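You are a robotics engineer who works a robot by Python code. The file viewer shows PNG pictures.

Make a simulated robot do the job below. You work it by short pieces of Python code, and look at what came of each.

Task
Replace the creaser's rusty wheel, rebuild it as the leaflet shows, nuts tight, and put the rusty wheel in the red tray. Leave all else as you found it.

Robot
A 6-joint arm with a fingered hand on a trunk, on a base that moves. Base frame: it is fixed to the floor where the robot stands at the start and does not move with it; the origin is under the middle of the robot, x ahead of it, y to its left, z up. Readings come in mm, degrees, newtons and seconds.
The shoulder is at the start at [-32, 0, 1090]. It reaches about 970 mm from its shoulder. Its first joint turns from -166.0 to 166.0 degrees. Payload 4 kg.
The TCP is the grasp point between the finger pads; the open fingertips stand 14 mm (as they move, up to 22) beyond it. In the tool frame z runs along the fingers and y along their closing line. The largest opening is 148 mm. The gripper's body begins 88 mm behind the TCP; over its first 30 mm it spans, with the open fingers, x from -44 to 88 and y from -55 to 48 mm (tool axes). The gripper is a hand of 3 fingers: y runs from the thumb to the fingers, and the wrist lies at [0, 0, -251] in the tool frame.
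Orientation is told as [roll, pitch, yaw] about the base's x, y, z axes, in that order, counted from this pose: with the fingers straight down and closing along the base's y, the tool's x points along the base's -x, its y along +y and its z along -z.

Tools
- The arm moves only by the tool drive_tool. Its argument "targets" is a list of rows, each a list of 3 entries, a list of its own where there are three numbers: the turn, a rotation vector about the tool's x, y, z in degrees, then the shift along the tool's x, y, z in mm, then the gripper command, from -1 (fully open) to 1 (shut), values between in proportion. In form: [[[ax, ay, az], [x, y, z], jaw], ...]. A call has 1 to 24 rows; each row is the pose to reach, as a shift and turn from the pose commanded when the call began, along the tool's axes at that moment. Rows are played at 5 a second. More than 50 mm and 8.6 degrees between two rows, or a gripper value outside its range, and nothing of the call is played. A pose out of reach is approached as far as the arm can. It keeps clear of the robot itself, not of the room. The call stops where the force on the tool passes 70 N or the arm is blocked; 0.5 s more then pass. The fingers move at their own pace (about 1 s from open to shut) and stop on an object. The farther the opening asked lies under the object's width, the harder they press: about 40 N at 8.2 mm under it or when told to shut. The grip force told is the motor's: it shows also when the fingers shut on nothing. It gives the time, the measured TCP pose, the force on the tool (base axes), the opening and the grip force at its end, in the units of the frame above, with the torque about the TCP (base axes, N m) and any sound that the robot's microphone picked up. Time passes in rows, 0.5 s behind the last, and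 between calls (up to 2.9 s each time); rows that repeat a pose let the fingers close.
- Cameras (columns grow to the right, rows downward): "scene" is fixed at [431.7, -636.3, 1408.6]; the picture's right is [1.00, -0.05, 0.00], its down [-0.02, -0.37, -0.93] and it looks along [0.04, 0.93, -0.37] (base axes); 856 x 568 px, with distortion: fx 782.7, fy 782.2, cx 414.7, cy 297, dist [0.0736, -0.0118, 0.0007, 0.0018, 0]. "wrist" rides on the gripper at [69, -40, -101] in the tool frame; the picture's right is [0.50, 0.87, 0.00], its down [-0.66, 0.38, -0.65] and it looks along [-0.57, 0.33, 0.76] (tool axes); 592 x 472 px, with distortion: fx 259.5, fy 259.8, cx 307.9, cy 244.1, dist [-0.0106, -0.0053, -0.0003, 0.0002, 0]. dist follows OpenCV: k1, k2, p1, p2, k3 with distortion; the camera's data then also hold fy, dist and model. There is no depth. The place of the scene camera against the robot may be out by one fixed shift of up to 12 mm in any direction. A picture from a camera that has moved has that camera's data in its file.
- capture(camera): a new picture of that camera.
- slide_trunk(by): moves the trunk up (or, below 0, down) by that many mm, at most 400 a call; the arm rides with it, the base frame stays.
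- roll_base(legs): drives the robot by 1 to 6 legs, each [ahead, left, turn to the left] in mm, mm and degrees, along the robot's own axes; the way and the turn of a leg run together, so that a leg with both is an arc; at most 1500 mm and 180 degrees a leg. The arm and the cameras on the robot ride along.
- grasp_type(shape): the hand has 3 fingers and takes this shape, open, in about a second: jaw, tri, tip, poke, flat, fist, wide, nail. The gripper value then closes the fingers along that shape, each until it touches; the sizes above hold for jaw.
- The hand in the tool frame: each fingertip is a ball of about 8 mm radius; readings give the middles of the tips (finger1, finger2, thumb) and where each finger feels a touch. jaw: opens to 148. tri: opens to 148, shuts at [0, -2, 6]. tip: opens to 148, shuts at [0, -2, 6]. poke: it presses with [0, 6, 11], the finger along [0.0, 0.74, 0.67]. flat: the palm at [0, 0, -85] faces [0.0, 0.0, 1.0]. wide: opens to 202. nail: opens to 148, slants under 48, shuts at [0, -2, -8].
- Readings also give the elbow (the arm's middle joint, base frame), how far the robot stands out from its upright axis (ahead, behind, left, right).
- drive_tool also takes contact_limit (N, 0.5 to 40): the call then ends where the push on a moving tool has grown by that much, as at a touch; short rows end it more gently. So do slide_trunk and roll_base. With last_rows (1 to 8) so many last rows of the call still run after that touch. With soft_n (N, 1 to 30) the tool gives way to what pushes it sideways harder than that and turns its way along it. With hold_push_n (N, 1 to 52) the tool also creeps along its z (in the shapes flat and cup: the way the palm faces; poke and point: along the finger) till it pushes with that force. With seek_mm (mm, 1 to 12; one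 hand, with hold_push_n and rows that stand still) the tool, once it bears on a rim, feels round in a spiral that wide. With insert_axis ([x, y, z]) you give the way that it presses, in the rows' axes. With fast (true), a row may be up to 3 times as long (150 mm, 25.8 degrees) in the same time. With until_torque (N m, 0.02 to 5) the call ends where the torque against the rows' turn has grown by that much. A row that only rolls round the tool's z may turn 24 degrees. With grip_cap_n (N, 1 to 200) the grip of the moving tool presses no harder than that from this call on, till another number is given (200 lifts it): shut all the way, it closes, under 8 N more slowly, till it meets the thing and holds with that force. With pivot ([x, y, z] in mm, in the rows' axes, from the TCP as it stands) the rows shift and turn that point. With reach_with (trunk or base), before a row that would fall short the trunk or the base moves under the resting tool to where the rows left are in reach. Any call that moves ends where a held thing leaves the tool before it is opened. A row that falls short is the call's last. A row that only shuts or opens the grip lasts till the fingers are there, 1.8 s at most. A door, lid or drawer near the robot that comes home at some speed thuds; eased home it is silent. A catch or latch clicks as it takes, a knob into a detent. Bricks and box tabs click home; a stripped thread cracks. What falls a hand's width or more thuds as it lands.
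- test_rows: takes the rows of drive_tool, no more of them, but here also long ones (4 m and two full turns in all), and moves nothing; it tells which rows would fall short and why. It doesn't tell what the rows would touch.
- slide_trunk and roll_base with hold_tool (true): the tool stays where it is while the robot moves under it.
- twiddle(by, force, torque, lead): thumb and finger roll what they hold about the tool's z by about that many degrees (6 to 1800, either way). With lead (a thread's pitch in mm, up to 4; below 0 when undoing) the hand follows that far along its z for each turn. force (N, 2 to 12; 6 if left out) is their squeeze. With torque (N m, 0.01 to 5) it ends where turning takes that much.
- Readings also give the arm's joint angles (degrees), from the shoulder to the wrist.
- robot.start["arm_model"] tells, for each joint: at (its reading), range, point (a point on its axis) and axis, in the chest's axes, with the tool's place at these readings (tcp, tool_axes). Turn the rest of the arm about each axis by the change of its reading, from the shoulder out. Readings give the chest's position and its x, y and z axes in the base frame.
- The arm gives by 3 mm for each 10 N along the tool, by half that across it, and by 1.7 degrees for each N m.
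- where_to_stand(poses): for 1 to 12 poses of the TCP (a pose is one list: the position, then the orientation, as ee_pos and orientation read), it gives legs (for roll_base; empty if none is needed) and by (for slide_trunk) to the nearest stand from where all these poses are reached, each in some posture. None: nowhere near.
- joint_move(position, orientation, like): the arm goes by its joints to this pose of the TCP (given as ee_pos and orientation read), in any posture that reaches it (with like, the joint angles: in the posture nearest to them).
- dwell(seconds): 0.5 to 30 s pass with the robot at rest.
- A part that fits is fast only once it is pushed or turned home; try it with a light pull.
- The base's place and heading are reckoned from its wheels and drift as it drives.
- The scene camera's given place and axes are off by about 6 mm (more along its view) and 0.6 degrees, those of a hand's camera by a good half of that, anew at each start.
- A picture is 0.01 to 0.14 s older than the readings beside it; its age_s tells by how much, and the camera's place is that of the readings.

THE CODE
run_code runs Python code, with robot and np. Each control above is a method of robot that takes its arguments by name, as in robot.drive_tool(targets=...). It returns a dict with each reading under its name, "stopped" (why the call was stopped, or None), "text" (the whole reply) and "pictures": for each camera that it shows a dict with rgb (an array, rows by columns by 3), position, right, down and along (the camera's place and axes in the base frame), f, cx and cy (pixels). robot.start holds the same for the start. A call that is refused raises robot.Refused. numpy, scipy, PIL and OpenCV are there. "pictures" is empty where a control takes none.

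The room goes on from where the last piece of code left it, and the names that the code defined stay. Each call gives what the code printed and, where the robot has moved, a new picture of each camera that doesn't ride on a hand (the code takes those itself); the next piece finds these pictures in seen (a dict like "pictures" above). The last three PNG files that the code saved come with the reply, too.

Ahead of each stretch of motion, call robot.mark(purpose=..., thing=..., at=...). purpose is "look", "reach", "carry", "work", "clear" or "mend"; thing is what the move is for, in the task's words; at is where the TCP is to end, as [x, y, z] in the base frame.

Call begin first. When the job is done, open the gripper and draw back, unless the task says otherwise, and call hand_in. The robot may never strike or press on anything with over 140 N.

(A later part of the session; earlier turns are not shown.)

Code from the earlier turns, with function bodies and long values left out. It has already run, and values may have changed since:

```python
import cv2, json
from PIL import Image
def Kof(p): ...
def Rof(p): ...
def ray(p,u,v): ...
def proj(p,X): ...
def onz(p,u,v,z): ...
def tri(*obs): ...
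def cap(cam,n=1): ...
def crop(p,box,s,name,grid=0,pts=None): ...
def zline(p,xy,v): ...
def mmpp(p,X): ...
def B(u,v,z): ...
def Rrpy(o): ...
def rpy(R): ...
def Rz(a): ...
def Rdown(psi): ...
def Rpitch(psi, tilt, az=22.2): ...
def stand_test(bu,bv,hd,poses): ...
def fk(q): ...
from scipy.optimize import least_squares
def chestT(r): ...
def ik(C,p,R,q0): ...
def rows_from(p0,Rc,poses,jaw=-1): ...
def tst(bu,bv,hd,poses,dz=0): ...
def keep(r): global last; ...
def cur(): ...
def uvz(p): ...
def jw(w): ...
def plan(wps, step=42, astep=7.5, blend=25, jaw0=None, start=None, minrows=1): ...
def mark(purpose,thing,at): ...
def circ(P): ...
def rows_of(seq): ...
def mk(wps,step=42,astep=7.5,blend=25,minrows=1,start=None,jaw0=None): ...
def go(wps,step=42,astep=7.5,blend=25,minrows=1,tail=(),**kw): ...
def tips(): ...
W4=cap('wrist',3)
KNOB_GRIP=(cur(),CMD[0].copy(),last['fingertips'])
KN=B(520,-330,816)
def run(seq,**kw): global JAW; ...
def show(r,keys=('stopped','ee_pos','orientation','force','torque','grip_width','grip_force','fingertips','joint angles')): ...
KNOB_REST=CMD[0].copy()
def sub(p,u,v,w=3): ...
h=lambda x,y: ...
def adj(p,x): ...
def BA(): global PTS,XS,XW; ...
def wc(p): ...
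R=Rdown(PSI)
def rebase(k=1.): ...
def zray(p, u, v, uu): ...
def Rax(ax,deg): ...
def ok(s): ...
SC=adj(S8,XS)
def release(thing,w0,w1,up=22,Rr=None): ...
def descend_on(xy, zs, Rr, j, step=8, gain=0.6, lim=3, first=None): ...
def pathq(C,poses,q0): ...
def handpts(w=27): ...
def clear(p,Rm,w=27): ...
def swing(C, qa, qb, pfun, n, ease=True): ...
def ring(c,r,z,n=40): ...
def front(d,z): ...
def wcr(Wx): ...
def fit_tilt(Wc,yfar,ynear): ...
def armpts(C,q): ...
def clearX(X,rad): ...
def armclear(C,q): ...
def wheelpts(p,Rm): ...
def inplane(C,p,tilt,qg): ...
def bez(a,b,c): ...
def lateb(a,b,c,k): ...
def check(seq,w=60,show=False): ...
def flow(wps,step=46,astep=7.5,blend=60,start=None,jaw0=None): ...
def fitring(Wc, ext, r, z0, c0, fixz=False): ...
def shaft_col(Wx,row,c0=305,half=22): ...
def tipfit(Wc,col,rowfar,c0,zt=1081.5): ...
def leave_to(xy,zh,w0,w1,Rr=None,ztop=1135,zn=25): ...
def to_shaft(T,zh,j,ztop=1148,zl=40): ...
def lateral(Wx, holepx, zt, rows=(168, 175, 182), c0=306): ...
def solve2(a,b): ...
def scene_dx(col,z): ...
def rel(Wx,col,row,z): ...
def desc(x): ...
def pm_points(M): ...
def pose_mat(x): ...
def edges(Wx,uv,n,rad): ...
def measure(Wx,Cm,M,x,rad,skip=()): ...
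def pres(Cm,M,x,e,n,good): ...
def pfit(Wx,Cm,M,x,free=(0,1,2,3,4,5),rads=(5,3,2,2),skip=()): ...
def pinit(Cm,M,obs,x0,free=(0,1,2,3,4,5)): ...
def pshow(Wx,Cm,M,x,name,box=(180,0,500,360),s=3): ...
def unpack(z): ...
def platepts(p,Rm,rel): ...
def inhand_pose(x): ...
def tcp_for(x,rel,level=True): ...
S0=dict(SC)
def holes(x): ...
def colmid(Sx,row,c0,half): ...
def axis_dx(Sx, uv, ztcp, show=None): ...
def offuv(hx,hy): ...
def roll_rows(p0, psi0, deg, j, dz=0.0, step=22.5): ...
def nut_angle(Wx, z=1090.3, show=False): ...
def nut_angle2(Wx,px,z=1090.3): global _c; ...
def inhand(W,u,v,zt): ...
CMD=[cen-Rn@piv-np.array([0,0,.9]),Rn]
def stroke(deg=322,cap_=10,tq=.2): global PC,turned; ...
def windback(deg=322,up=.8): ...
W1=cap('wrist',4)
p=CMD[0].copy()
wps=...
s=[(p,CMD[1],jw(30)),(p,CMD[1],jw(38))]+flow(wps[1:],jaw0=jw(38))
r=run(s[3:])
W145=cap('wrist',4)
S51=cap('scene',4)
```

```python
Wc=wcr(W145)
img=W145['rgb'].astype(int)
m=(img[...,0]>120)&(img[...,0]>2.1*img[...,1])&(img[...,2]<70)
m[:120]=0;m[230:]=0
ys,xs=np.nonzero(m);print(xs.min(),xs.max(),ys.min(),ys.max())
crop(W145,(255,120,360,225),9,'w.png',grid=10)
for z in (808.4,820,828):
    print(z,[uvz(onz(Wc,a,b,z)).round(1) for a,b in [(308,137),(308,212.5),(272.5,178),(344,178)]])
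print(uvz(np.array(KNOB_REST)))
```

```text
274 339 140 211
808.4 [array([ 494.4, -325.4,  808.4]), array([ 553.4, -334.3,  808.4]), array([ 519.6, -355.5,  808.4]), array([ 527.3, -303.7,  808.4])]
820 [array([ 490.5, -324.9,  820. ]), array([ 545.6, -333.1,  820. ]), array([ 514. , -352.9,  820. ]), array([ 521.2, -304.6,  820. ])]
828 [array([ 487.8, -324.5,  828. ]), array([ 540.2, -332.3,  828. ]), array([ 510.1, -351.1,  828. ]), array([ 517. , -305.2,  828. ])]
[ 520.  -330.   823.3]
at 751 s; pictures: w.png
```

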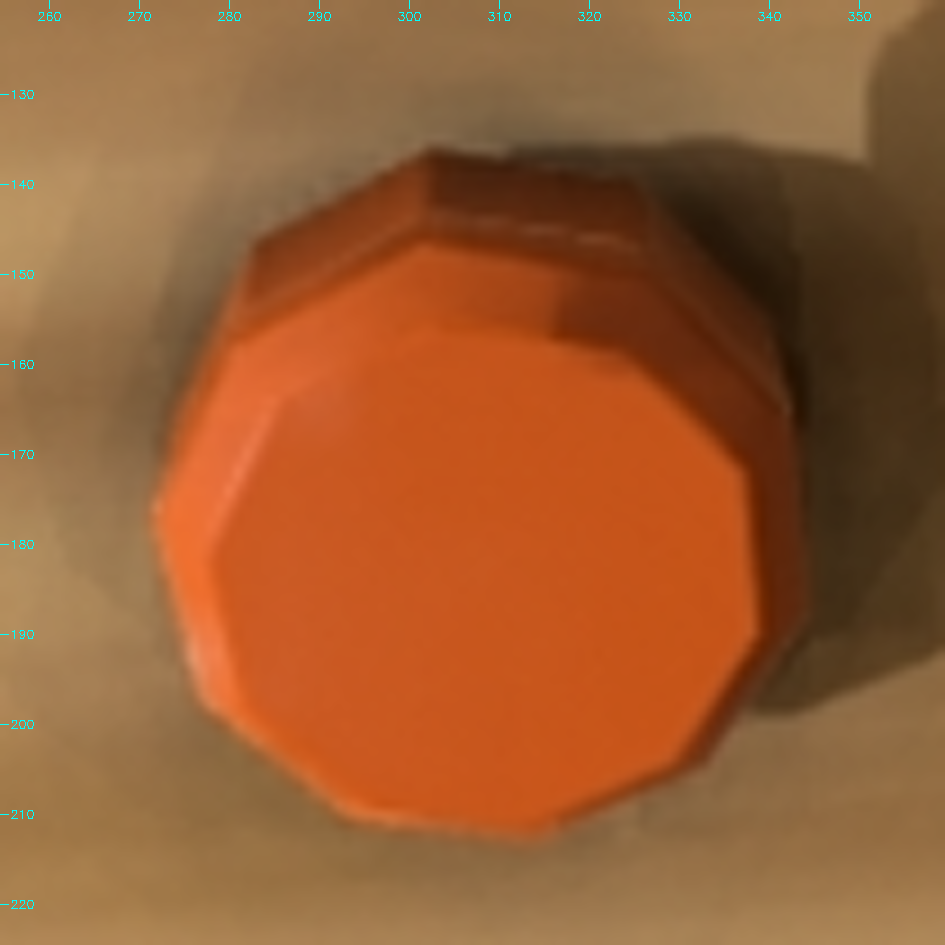

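```python
ob=[(0,0,302.5,136),(0,1,325,139.3),(0,-1,282.3,146.7),(1,0,301.5,146.3),(1,-1,279.7,158),(1,-2,271.5,177),(1,-3,276.8,198),(2,0,301.7,155.5),(2,1,323.3,158.5),(2,2,337.3,171.7),(2,3,338.8,190),(2,5,313.8,212.7),(2,6,293,210.3),(2,-2,278,182),(2,-1,285.5,164)]
def km(x,lev,k):
    cu,cv,r0,r1,h1,h2,ph=x
    a=np.radians(ph-36*k);rr_=[r0,r0,r1][lev];zz=[0,h1,h2][lev]
    return B(cu+rr_*np.cos(a),cv+rr_*np.sin(a),808.4+zz)
def fr(x): return np.concatenate([proj(Wc,km(x,l,k)[None])[0]-[a,b] for l,k,a,b in ob])
so=least_squares(fr,[518,-329,24,20,17,22,182]);print(so.x,np.abs(so.fun).max());KM=so.x
print(uvz(cur()[0]),uvz(CMD[0]))
```

```text
[ 2725.6 -1111.8   175.    154.   -134.3  -220.1   214.8] 93.43485170394399
[ 514.7 -328.5  882. ] [ 517. -329.  880.]
at 751 s; pictures: none, as the robot has not moved
```

```python
PXo=np.array([[a,b] for l,k,a,b in ob])
def fr(x): return (proj(Wc,np.array([km(x,l,k) for l,k,a,b in ob]))-PXo).ravel()
so=least_squares(fr,[518,-329,24,20,17,22,182]);print(so.x,np.abs(so.fun).max());KM=so.x
print(so.fun.reshape(-1,2))
```

```text
[ 517.7 -328.8   24.6   20.6   18.2   22.4  180.8] 1.9975262042930808
[[-0.4 -0. ]
 [-0.1  0.2]
 [-0.  -0.1]
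 [ 0.1  0.1]
 [ 0.4 -0.4]
 [-0.3  0.7]
 [-0.1 -0.4]
 [ 1.  -0. ]
 [ 0.2  0. ]
 [ 0.1  0.6]
 [ 0.3  0.1]
 [-0.8 -0.8]
 [ 2.  -0.6]
 [-1.4 -0.4]
 [-1.1  0.8]]
at 751 s; pictures: none, as the robot has not moved
```

```python
pk=B(519.2,-329.2,824.6)
mark('reach','knob',pk)
s=flow([(B(519.2,-329.2,850),R,jw(66)),(pk,R,jw(64))],step=26,blend=15)
s+=[(pk,R,1.)]
r=run(s,grip_cap_n=30)
W146=cap('wrist',3)
crop(W146,(220,150,400,300),6,'w.png',grid=20)
crop(W4,(220,150,400,300),6,'w4.png',grid=20)
```

```text
ee_pos: [605.6, -108.0, 825.4] | orientation: [0.0, -0.1, -16.3] | force: [0.1, 0.7, -0.2] | torque: [-0.01, 0.01, 0.0] | grip_width: 43.9 | grip_force: 29.6 | fingertips: [[26.1, 15.2, 5.7], [-22.1, 12.7, 5.0], [-0.2, -29.2, 5.0]] | joint angles: [10.6, 34.8, 0.0, 100.1, 2.9, 35.9, -86.3]
   > touch: [[22.1, 12.3, 2.8], [-17.7, 10.5, 2.7], [1.4, -25.7, 3.1]]
   uvz [ 519.9 -328.8  825.4] meas-cmd [0.7 0.4 0.8] [-0.  -0.1 -0.5] F uvz [ 0.4  0.6 -0.2]
at 754 s; pictures: scene, w.png, w4.png
```

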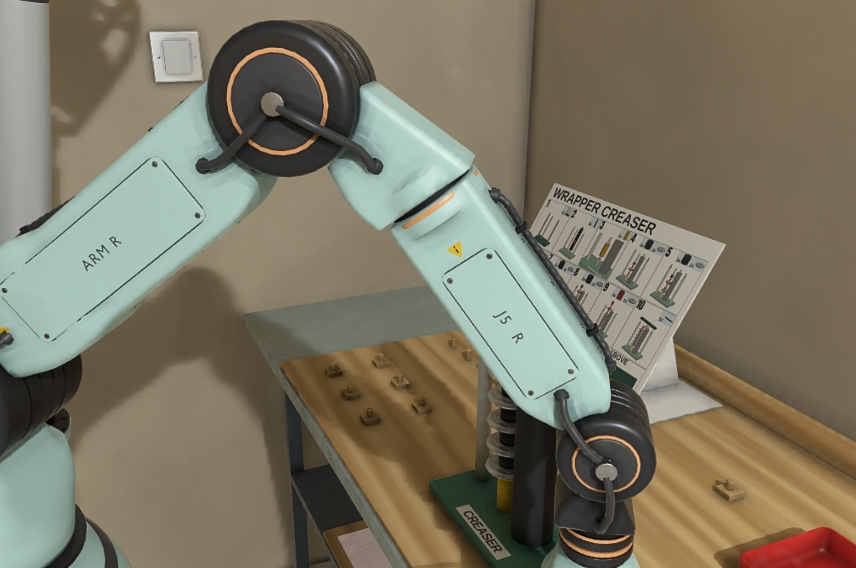

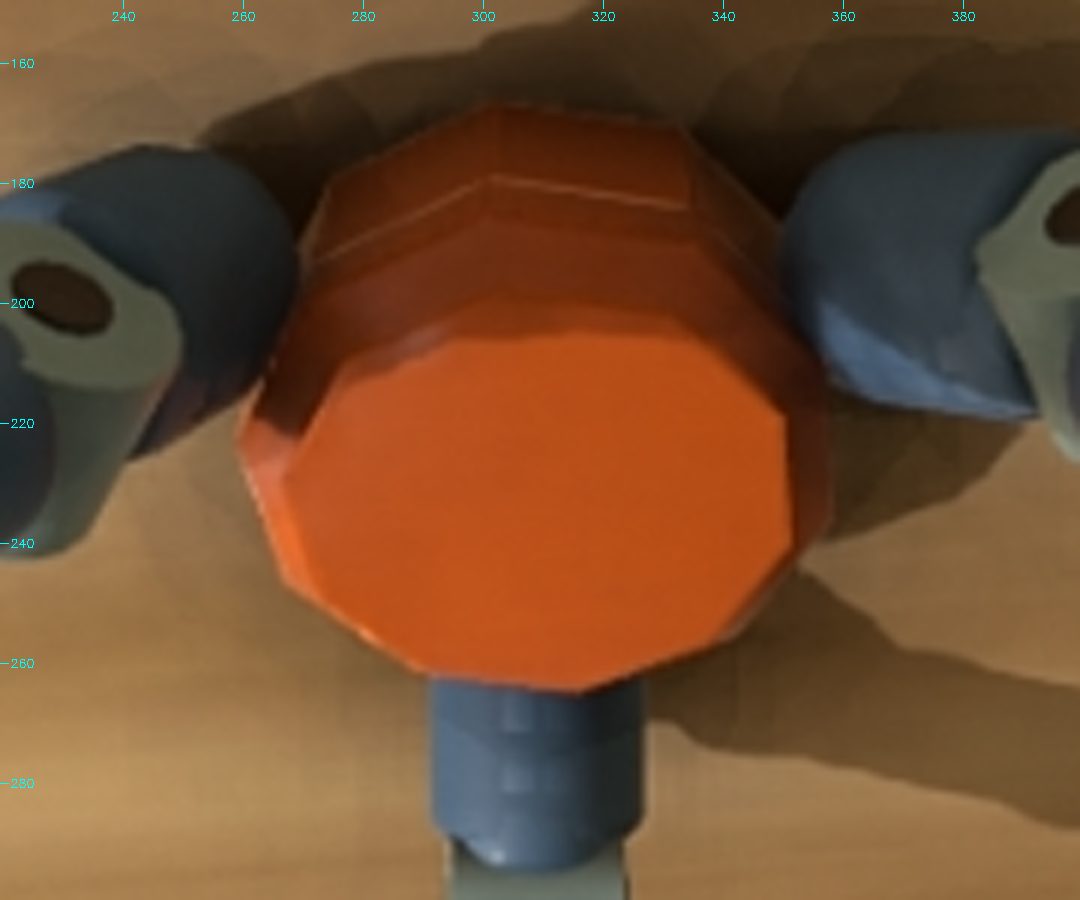

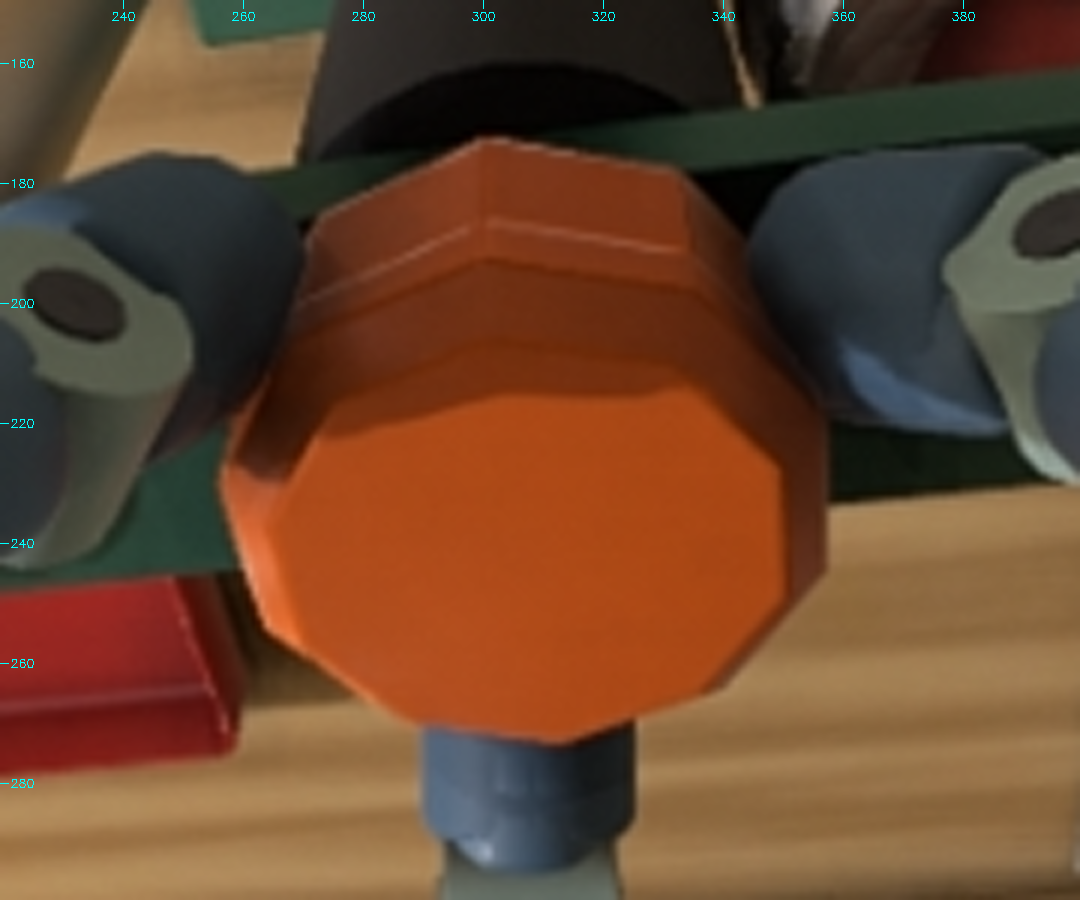

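```python
ph=B(593.3,-132.3,1163)
wps=[(B(519.2,-329.2,1060),R,1.),(B(545,-265,1165),R,1.),(ph,R,1.)]
s=flow(wps,blend=80)
check(s,show=True)
if ok(s):
    mark('carry','knob',B(593.3,-132.3,1098))
    r=run(s)
    W147=cap('wrist',4);S52=cap('scene',4)
    crop(W147,(200,100,420,300),5,'w.png',grid=20)
    crop(S52,(460,205,620,385),5,'s1.png',grid=20)
```

```text
[ 519. -329.  848.] [ 11.  33.   0. 100.   3.  39. -87.] 0.0 (np.float64(75.0), 80)
[ 519. -329.  890.] [ 11.  28.   0.  99.   2.  43. -87.] 0.0 (np.float64(77.0), 92)
[ 519. -329.  933.] [ 11.  24.   0.  98.   2.  49. -86.] 0.0 (np.float64(77.0), 114)
[ 519. -329.  975.] [ 11.  21.   0.  96.   2.  54. -86.] 0.0 (np.float64(77.0), 143)
[ 520. -327. 1017.] [ 11.  18.   0.  93.   2.  60. -86.] 0.0 (np.float64(83.0), 173)
[ 523. -320. 1059.] [ 10.  15.   0.  90.   2.  66. -85.] 0.0 (np.float64(90.0), 203)
[ 529. -306. 1098.] [  9.  13.   0.  86.   1.  71. -83.] 0.0 (np.float64(84.0), 230)
[ 538. -283. 1132.] [  6.  12.   0.  82.   1.  77. -80.] 0.0 (np.float64(79.0), 254)
[ 550. -251. 1156.] [  1.  11.   0.  80.   0.  80. -75.] 0.0 (np.float64(70.0), 268)
[ 564. -212. 1164.] [ -4.  11.   0.  79.  -1.  81. -70.] 0.0 (np.float64(57.0), 272)
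[ 579. -172. 1164.] [ -9.  11.   0.  78.  -1.  81. -65.] 0.0 (np.float64(56.0), 271)
[ 589. -144. 1163.] [-13.  12.   0.  77.  -2.  82. -61.] 0.0 (np.float64(53.0), 269)
[ 593. -132. 1163.] [-14.  13.   0.  77.  -2.  82. -60.] 0.0 (np.float64(53.0), 269)
rows 13 least clearance 53.0 ik err 0.0 end q [-14.  13.   0.  77.  -2.  82. -60.]
ee_pos: [599.0, 99.4, 1163.0] | orientation: [-0.1, -0.1, -16.4] | force: [-0.3, -0.3, -0.4] | torque: [0.0, 0.04, -0.02] | grip_width: 43.6 | grip_force: 29.8 | fingertips: [[25.3, 15.0, 4.5], [-20.9, 13.0, 3.6], [0.1, -26.5, 3.4]] | joint angles: [-14.3, 12.4, 0.0, 76.8, -2.5, 81.8, -59.1]
   > touch: [[20.5, 12.7, 3.5], [-16.8, 10.9, 3.6], [0.2, -23.1, 3.4]]
   uvz [ 592.2 -134.3 1163. ] meas-cmd [-1.1 -2.   0. ] [-0.1 -0.1 -0.6] F uvz [-0.4 -0.2 -0.4]
at 757 s; pictures: scene, w.png, s1.png
```

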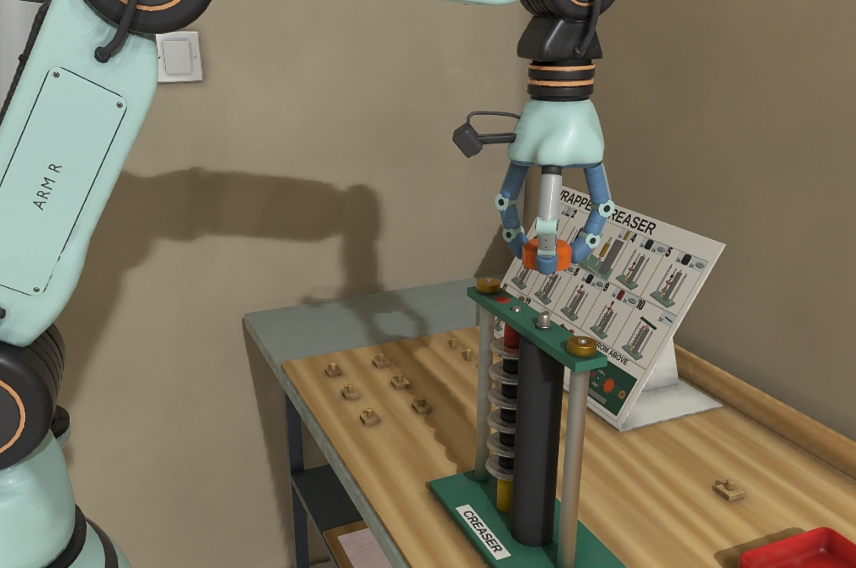

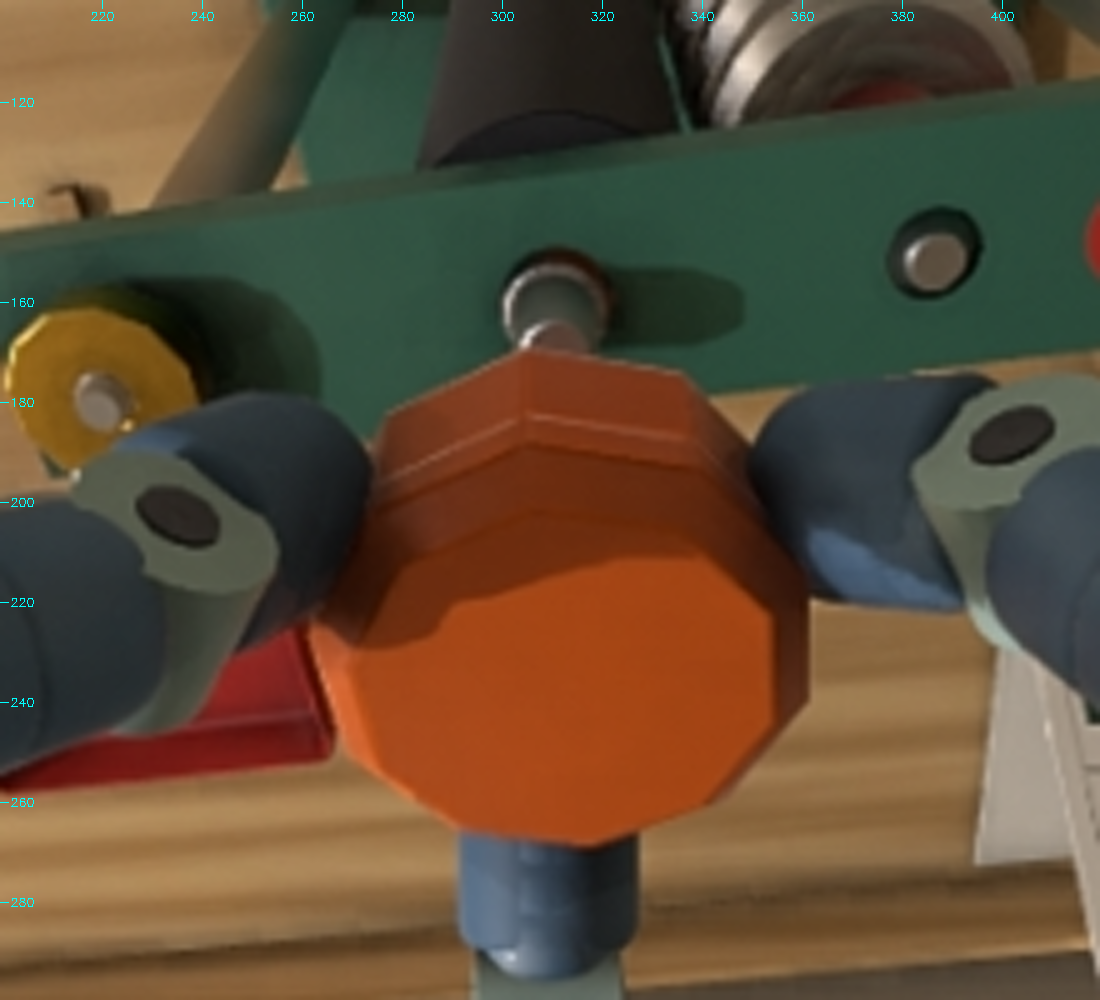

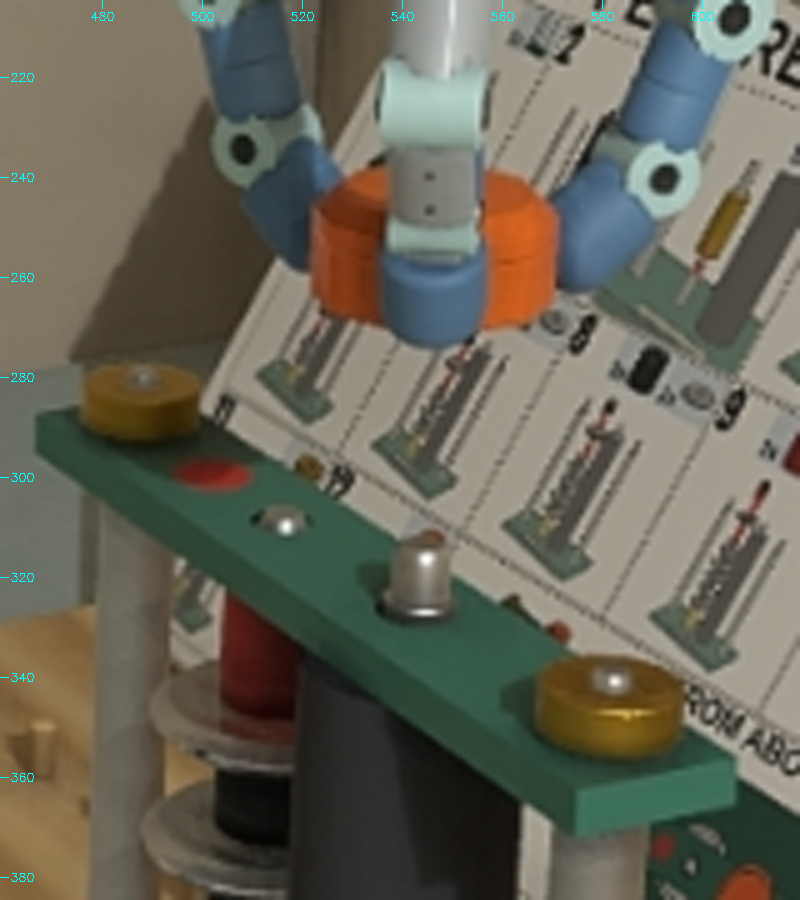

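```python
crop(W147,(250,140,372,280),8,'w.png',grid=10)
crop(S52,(510,232,582,336),10,'s1.png',grid=10)
```

```text
at 757 s; pictures: w.png, s1.png
```

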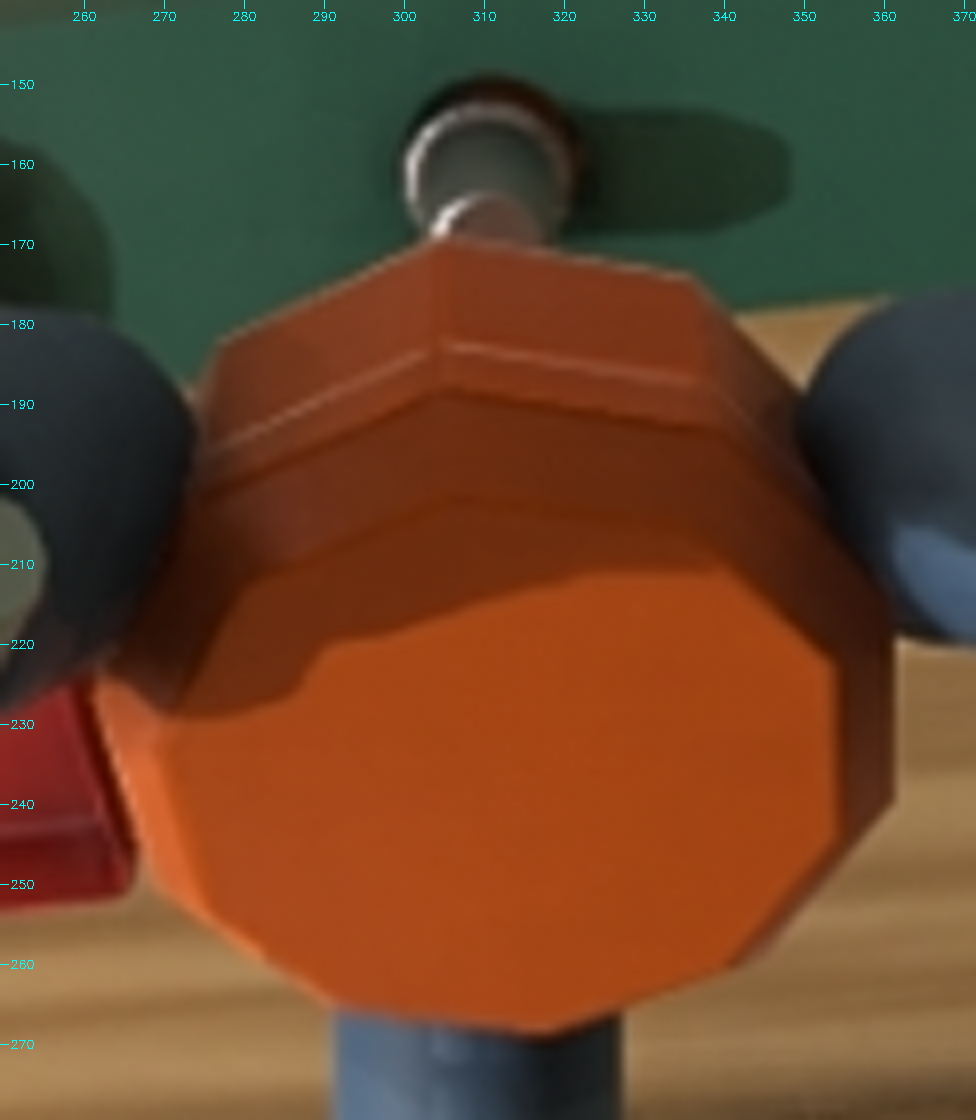

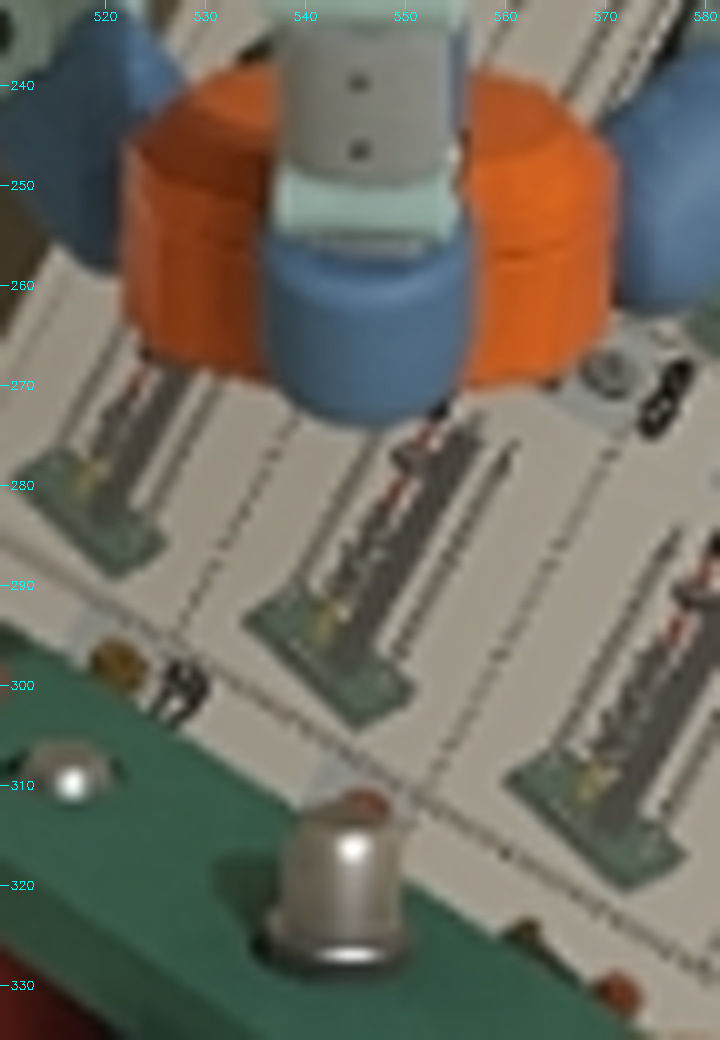

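```python
p,Rm=cur()
for row in (253,256,259): print('knob',row,colmid(S52,row,546.3,24.5))
for row in (318,320,322): print('stub',row,colmid(S52,row,543.6,6.2))
for row in (314,318,321): print('S0 knob',row,colmid(S0,row,544,24))
print('vertical line in scene',proj(SC,np.array([B(593.3,-132.3,z) for z in (1155,1089)])))
for row in (160,162,164): print('wrist stub',row,colmid(W147,row,310.3,10))
# knob in hand
Wc=wcr(W147)
ob=[(0,0,304,169.3),(0,1,335.5,174),(0,-1,276.8,182.5),(1,0,304.5,188.3),(1,-2,261.3,225),(1,-3,268.3,249.3),(1,3,361.2,239.5),(2,0,305,201.7),(2,2,353.7,222.7),(2,3,354,243.7),(2,5,317.5,269),(2,-2,269,232),(2,-1,280,213)]
PXo=np.array([[a,b] for l,k,a,b in ob])
def fr(x):
    y=[x[0],x[1],24.6,20.6,18.2,22.4,x[3]]
    return (proj(Wc,np.array([km(y,l,k) for l,k,a,b in ob])+[0,0,x[2]-808.4])-PXo).ravel()
so=least_squares(fr,[593,-133,1146,182]);print(so.x,np.abs(so.fun).max(),'TCP',uvz(p))
print('stub collar',uvz(onz(Wc,310.3,161.8,1082.5)),'stub top',uvz(onz(Wc,310.2,170,1094.5)))
```

```text
knob 253 (np.float64(546.4387568044111), np.float64(49.416138187502156))
knob 256 (np.float64(546.1492053587679), np.float64(49.27568240636401))
knob 259 (np.float64(546.1652459019425), np.float64(48.905579725648295))
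stub 318 (np.float64(543.5933468556359), np.float64(12.04487460359394))
stub 320 (np.float64(544.4915671593606), np.float64(13.788184791142044))
stub 322 (np.float64(543.3017205143896), np.float64(12.527191958166213))
S0 knob 314 (np.float64(544.4373003203461), np.float64(47.975944501829645))
S0 knob 318 (np.float64(544.3943883082367), np.float64(48.13612860100784))
S0 knob 321 (np.float64(543.7322678360139), np.float64(47.68070434070728))
vertical line in scene [[548.  258.4]
 [544.  319.1]]
wrist stub 160 (np.float64(310.73445717325006), np.float64(19.82917195700861))
wrist stub 162 (np.float64(310.926300638023), np.float64(20.080190346499478))
wrist stub 164 (np.float64(310.78139670022165), np.float64(20.051278312423108))
[ 591.5 -132.  1147.4  179.8] 1.1026213253844617 TCP [ 592.2 -134.3 1163. ]
stub collar [ 592.  -132.4 1082.5] stub top [ 592.7 -132.6 1094.5]
at 757 s; pictures: none, as the robot has not moved
```

```python
mark('carry','knob',B(594.5,-132.6,1097.5))
s=flow([(B(594.5,-132.6,1135),R,1.),(B(594.5,-132.6,1115),R,1.)],step=24,blend=10)
r=run(s)
S53=cap('scene',3)
kc_=np.mean([colmid(S53,row,544.5,24.2)[0] for row in (297,299,301)]);print([colmid(S53,row,544.5,24.2) for row in (297,299,301)])
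vl=proj(SC,np.array([B(593.3,-132.3,z) for z in (1108,1089)]));dxs=kc_-(543.6+vl[0,0]-vl[1,0]);print('scene offset',dxs,vl)
crop(S53,(490,262,602,356),8,'s1.png',grid=10)
if abs(dxs)<1.3:
    s=[(B(594.5,-132.6,z),R,1.) for z in np.arange(1112,1094.9,-2.5)]
    r=run(s,contact_limit=10);print(r['stopped'])
    S54=cap('scene',3);crop(S54,(490,262,602,356),8,'s2.png',grid=10)
    W148=cap('wrist',3);crop(W148,(220,150,400,300),6,'w.png',grid=20)
```

```text
ee_pos: [600.2, 102.8, 1115.7] | orientation: [0.0, -0.1, -16.3] | force: [0.5, -0.3, -0.2] | torque: [0.01, 0.0, -0.01] | grip_width: 43.6 | grip_force: 29.8 | fingertips: [[25.3, 15.0, 4.5], [-20.9, 13.0, 3.6], [0.1, -26.5, 3.4]] | joint angles: [-14.3, 13.4, 0.0, 83.2, -2.4, 74.3, -58.8]
   > touch: [[21.2, 12.2, 4.7], [-16.5, 12.8, 4.4], [0.3, -23.3, 2.6]]
   uvz [ 594.5 -131.6 1115.7] meas-cmd [0.  1.  0.7] [-0.  -0.1 -0.5] F uvz [ 0.3 -0.5 -0.2]
[(np.float64(543.983043799194), np.float64(47.62630087180855)), (np.float64(543.8052024915868), np.float64(47.98423267284943)), (np.float64(543.6337264557052), np.float64(48.20822875853446))]
scene offset -0.9157168516337606 [[545.1 302. ]
 [544.  319.1]]
ee_pos: [602.1, 101.8, 1109.5] | orientation: [0.0, -0.1, -16.3] | force: [0.7, 1.0, 1.0] | torque: [0.0, 0.03, 0.01] | grip_width: 44.4 | grip_force: 30.1 | fingertips: [[25.1, 15.1, 4.6], [-21.0, 14.2, 3.7], [0.7, -26.2, 3.9]] | joint angles: [-14.1, 13.8, 0.0, 83.7, -2.4, 73.4, -58.9]
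   > touch: [[21.7, 14.5, 3.9], [-17.1, 13.0, 4.1], [0.9, -22.3, 3.5]]
   > stopped in row 6: the force on the tool changed by as much as was asked; the commanded pose now lies on the row's line, as far along as the tool got
   uvz [ 595.9 -133.2 1109.5] meas-cmd [ 1.4 -0.6  0. ] [-0.  -0.1 -0.5] F uvz [1.  0.7 1. ]
stopped in row 6: the force on the tool changed by as much as was asked; the commanded pose now lies on the row's line, as far along as the tool got
at 760 s; pictures: scene, s1.png, s2.png, w.png
```

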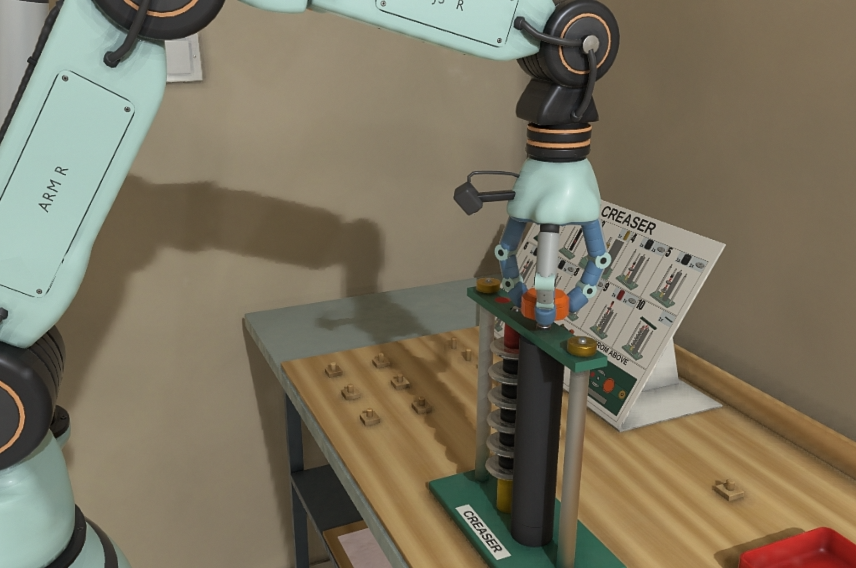

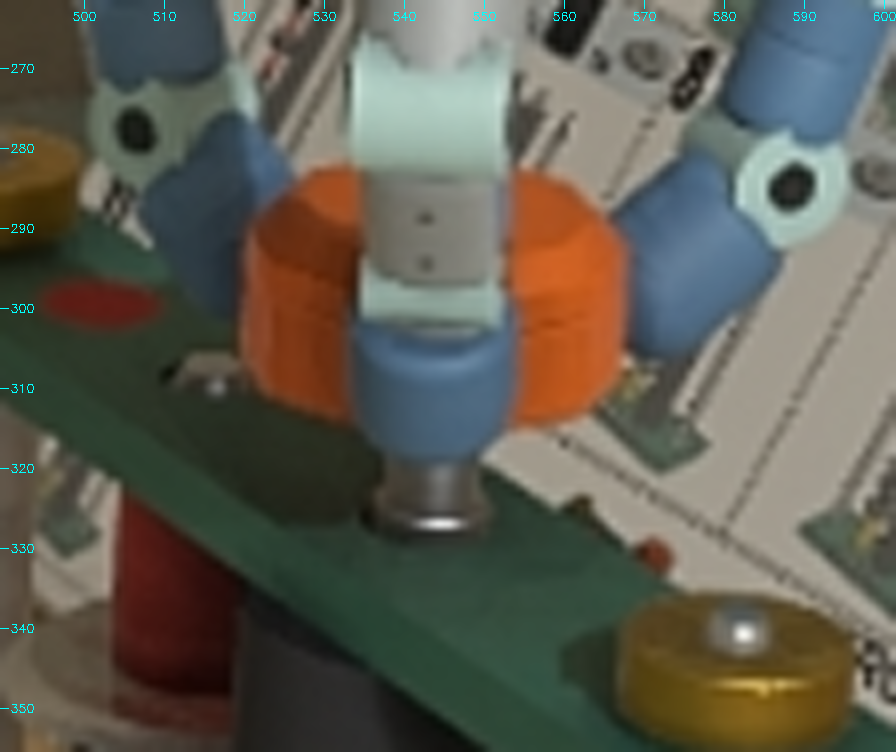

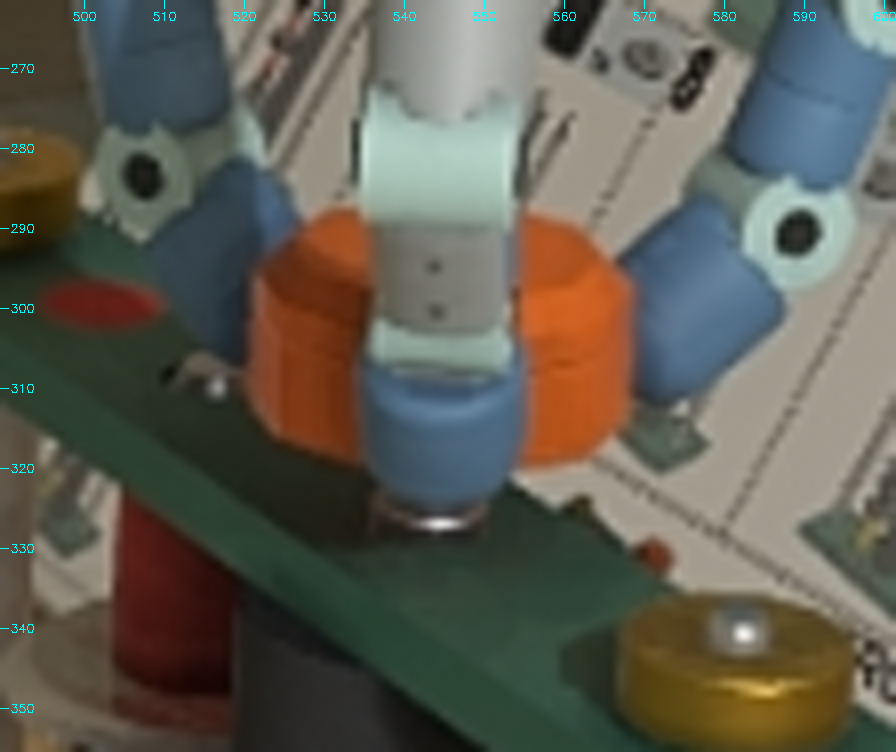

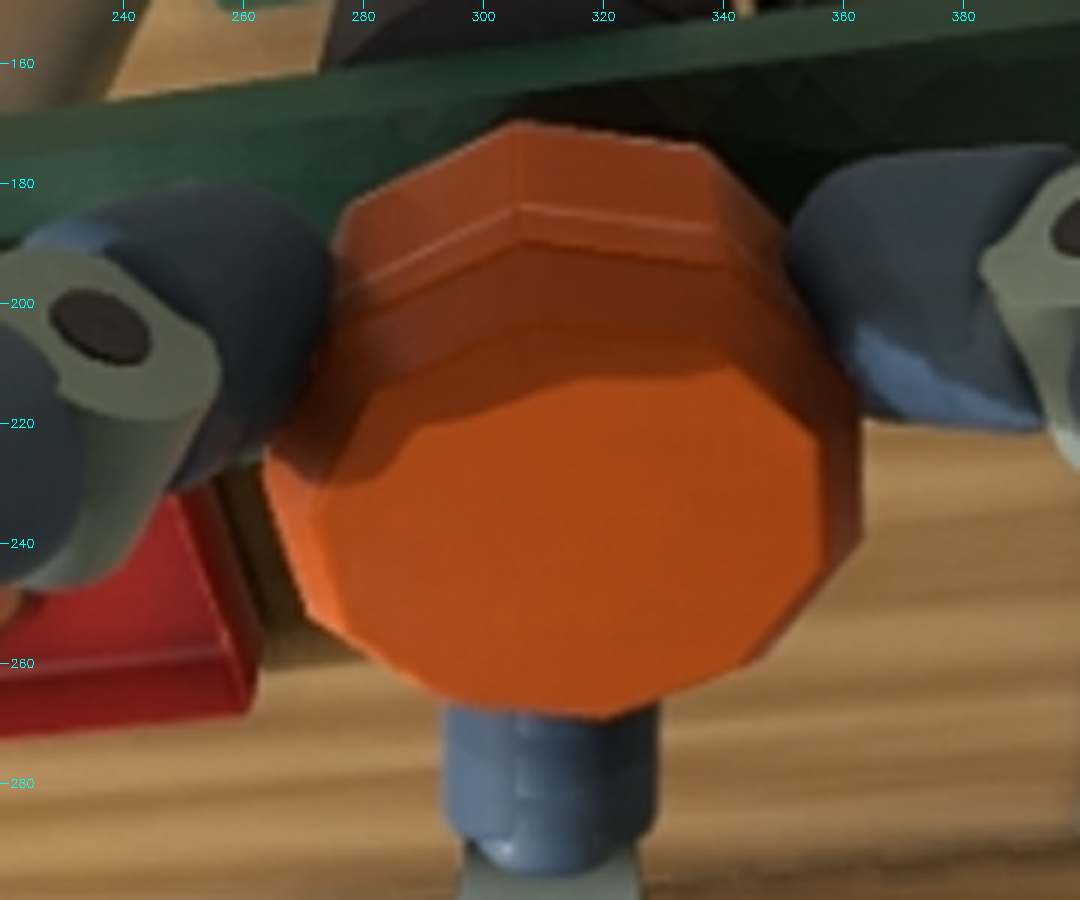

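```python
Image.fromarray(cv2.resize(W148['rgb'][:330,100:520],None,fx=3,fy=3,interpolation=cv2.INTER_CUBIC)).save('w.png')
Image.fromarray(cv2.resize(W4['rgb'][:330,100:520],None,fx=3,fy=3,interpolation=cv2.INTER_CUBIC)).save('w4.png')
print([colmid(S54,row,544.7,24.1) for row in (303,305,307)])
Wc=wcr(W148);p,Rm=cur()
ob=[(0,0,305.5,169.5),(0,1,336,173.7),(0,-1,277.7,183.3),(1,0,306,189.5),(1,-2,263.3,226.5),(1,-3,270.5,251),(1,3,363,239),(2,0,307,202.5),(2,2,355.3,222.5),(2,3,356.3,243.3),(2,5,320.3,269.2),(2,-2,271.5,233.5)]
PXo=np.array([[a,b] for l,k,a,b in ob])
so=least_squares(fr,[593,-133,1094,182]);print(so.x,np.abs(so.fun).max(),'TCP',uvz(p))
```

```text
[(np.float64(544.6031325614756), np.float64(47.77965423468072)), (np.float64(544.6525403399105), np.float64(47.804663489961854)), (np.float64(544.6123623078481), np.float64(47.79724596773599))]
[ 595.5 -130.1 1094.   181.1] 0.9142820426966409 TCP [ 595.9 -133.2 1109.5]
at 760 s; pictures: w.png, w4.png
```

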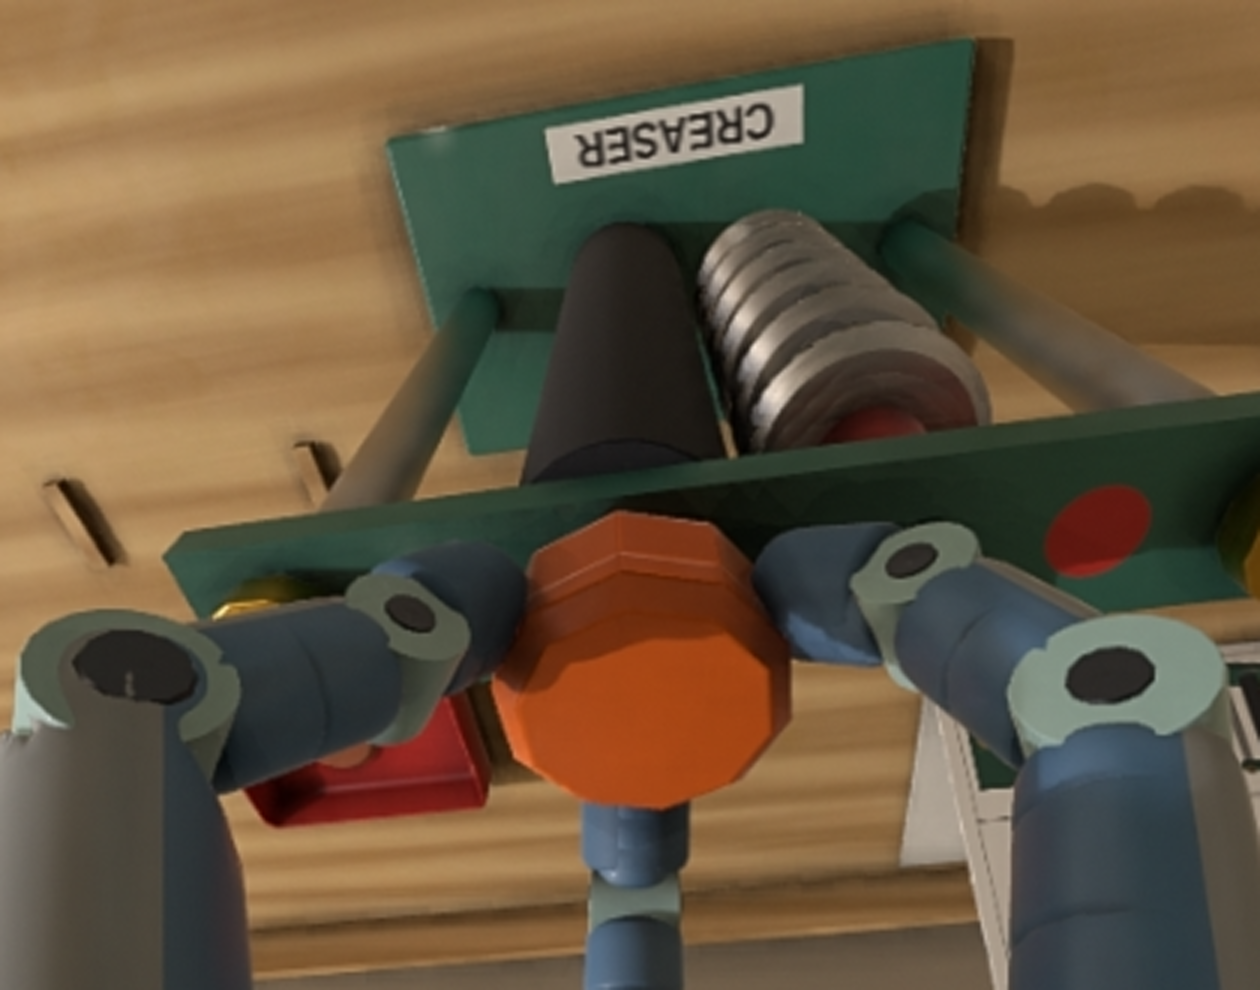

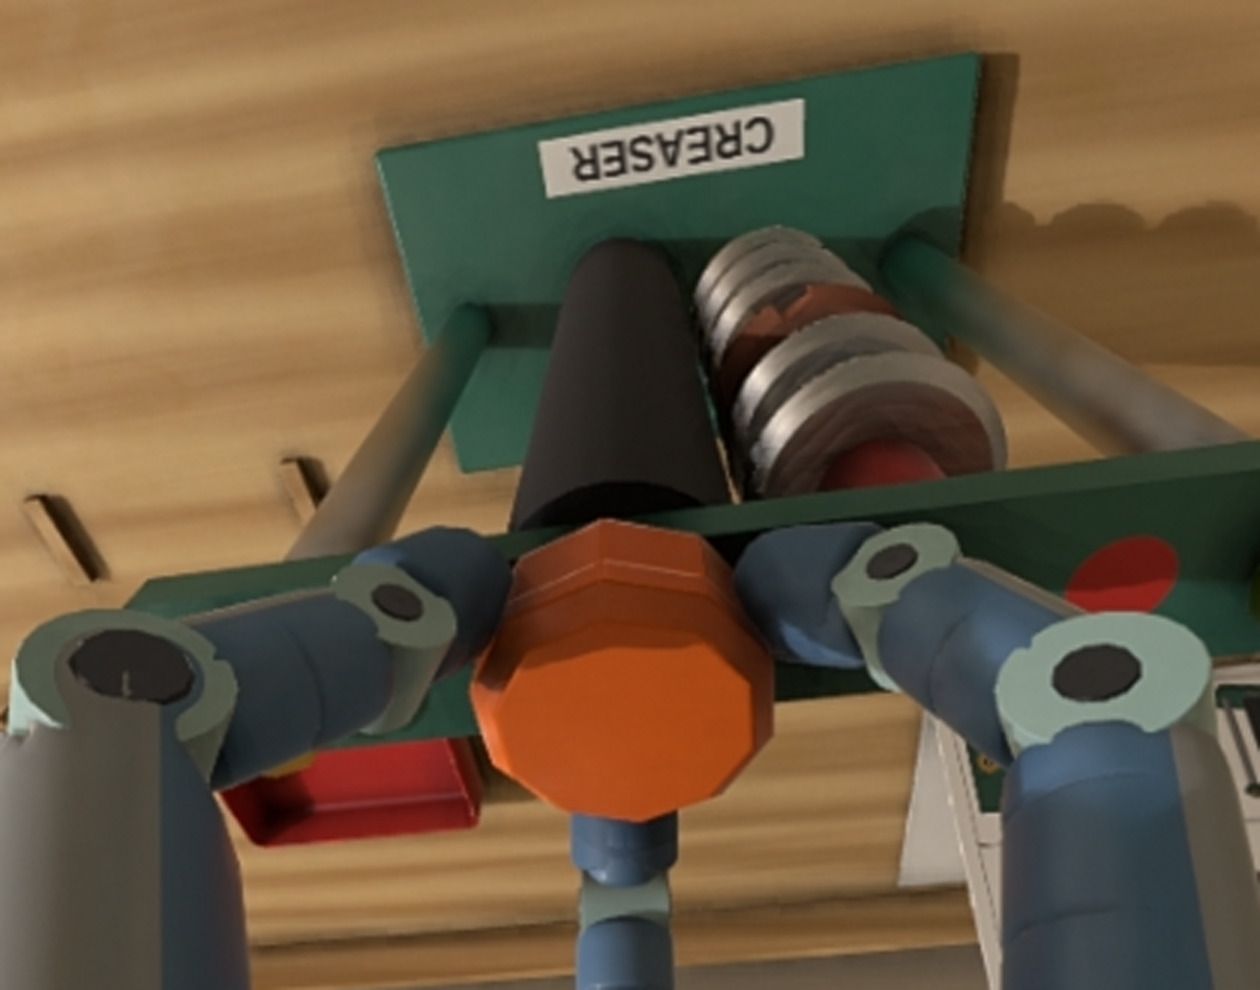

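```python
pc=CMD[0]+B(-1.9,-2.1,0.6)
mark('work','knob',[pc[0],pc[1],1097.5])
r=run([(pc,R,1.)])
r=run([(pc,R,1.)]*3,hold_push_n=25,seek_mm=3);print(r['text'][-700:])
S55=cap('scene',3);crop(S55,(490,262,602,356),8,'s2.png',grid=10)
crop(S0,(490,262,602,356),8,'s0.png',grid=10)
W149=cap('wrist',3);crop(W149,(220,150,400,300),6,'w.png',grid=20)
```

```text
ee_pos: [600.3, 98.9, 1109.6] | orientation: [0.0, -0.1, -16.3] | force: [0.0, 0.4, -0.3] | torque: [0.0, 0.02, 0.01] | grip_width: 44.4 | grip_force: 30.1 | fingertips: [[25.1, 15.1, 4.6], [-21.0, 14.2, 3.7], [0.7, -26.2, 3.9]] | joint angles: [-13.8, 13.3, 0.0, 84.4, -2.4, 73.2, -59.3]
   > touch: [[22.1, 14.1, 3.8], [-17.2, 12.5, 4.3], [0.5, -22.0, 2.9]]
   uvz [ 593.2 -135.2 1109.6] meas-cmd [ 0.6 -0.5 -0.5] [-0.  -0.1 -0.5] F uvz [ 0.2  0.4 -0.3]
ee_pos: [601.8, 97.9, 1097.6] | orientation: [1.8, 0.6, -16.4] | force: [-0.6, 1.5, 2.4] | torque: [-0.06, 0.08, 0.02] | grip_width: 43.8 | grip_force: 29.6 | fingertips: [[25.1, 15.1, 4.6], [-20.9, 13.1, 4.1], [0.7, -26.2, 3.9]] | joint angles: [-12.7, 13.9, 0.0, 85.5, -0.2, 71.3, -60.8]
   > mean force: [1.08, 0.49, 6.24]
   > touch: [[21.1, 13.1, 4.6], [-17.2, 11.5, 4.2], [1.0, -21.3, 2.5]]
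   > the tool went since the first touch: [0.9, 0.2, -0.9]
   > heard: snap
   > stopped in row 3: it sank and bears again, or is held from two sides; the commanded pose is now the measured one
   (CMD reset to the reading)
   uvz [ 594.2 -136.7 1097.6] meas-cmd [0. 0. 0.] [0. 0. 0.] F uvz [0.  1.6 2.4]
, 15.1, 4.6], [-20.9, 13.1, 4.1], [0.7, -26.2, 3.9]]
touch: [[21.1, 13.1, 4.6], [-17.2, 11.5, 4.2], [1.0, -21.3, 2.5]]
joint angles: [-12.7, 13.9, 0.0, 85.5, -0.2, 71.3, -60.8]
elbow: [273.6, 14.9, 1418.1]
joints allow a turn about the tool's z of: [230.0, -110.0]
the tool went since the first touch: [0.9, 0.2, -0.9]
trunk travel left (down, up): [-242.0, 74.0]
robot x, y, heading: [123.8, -17.4, -0.2]
stands out: [544.0, 296.0, 357.0, 260.0]
chest position: [61.9, -14.3, 1095.4]
chest axes: [[0.9873, 0.0018, -0.1591], [-0.0019, 1.0, -0.0001], [0.1591, 0.0004, 0.9873]]
heard: snap
stopped in row 3: it sank and bears again, or is held from two sides; the commanded pose is now the measured one
at 763 s; pictures: scene, s2.png, s0.png, w.png
```

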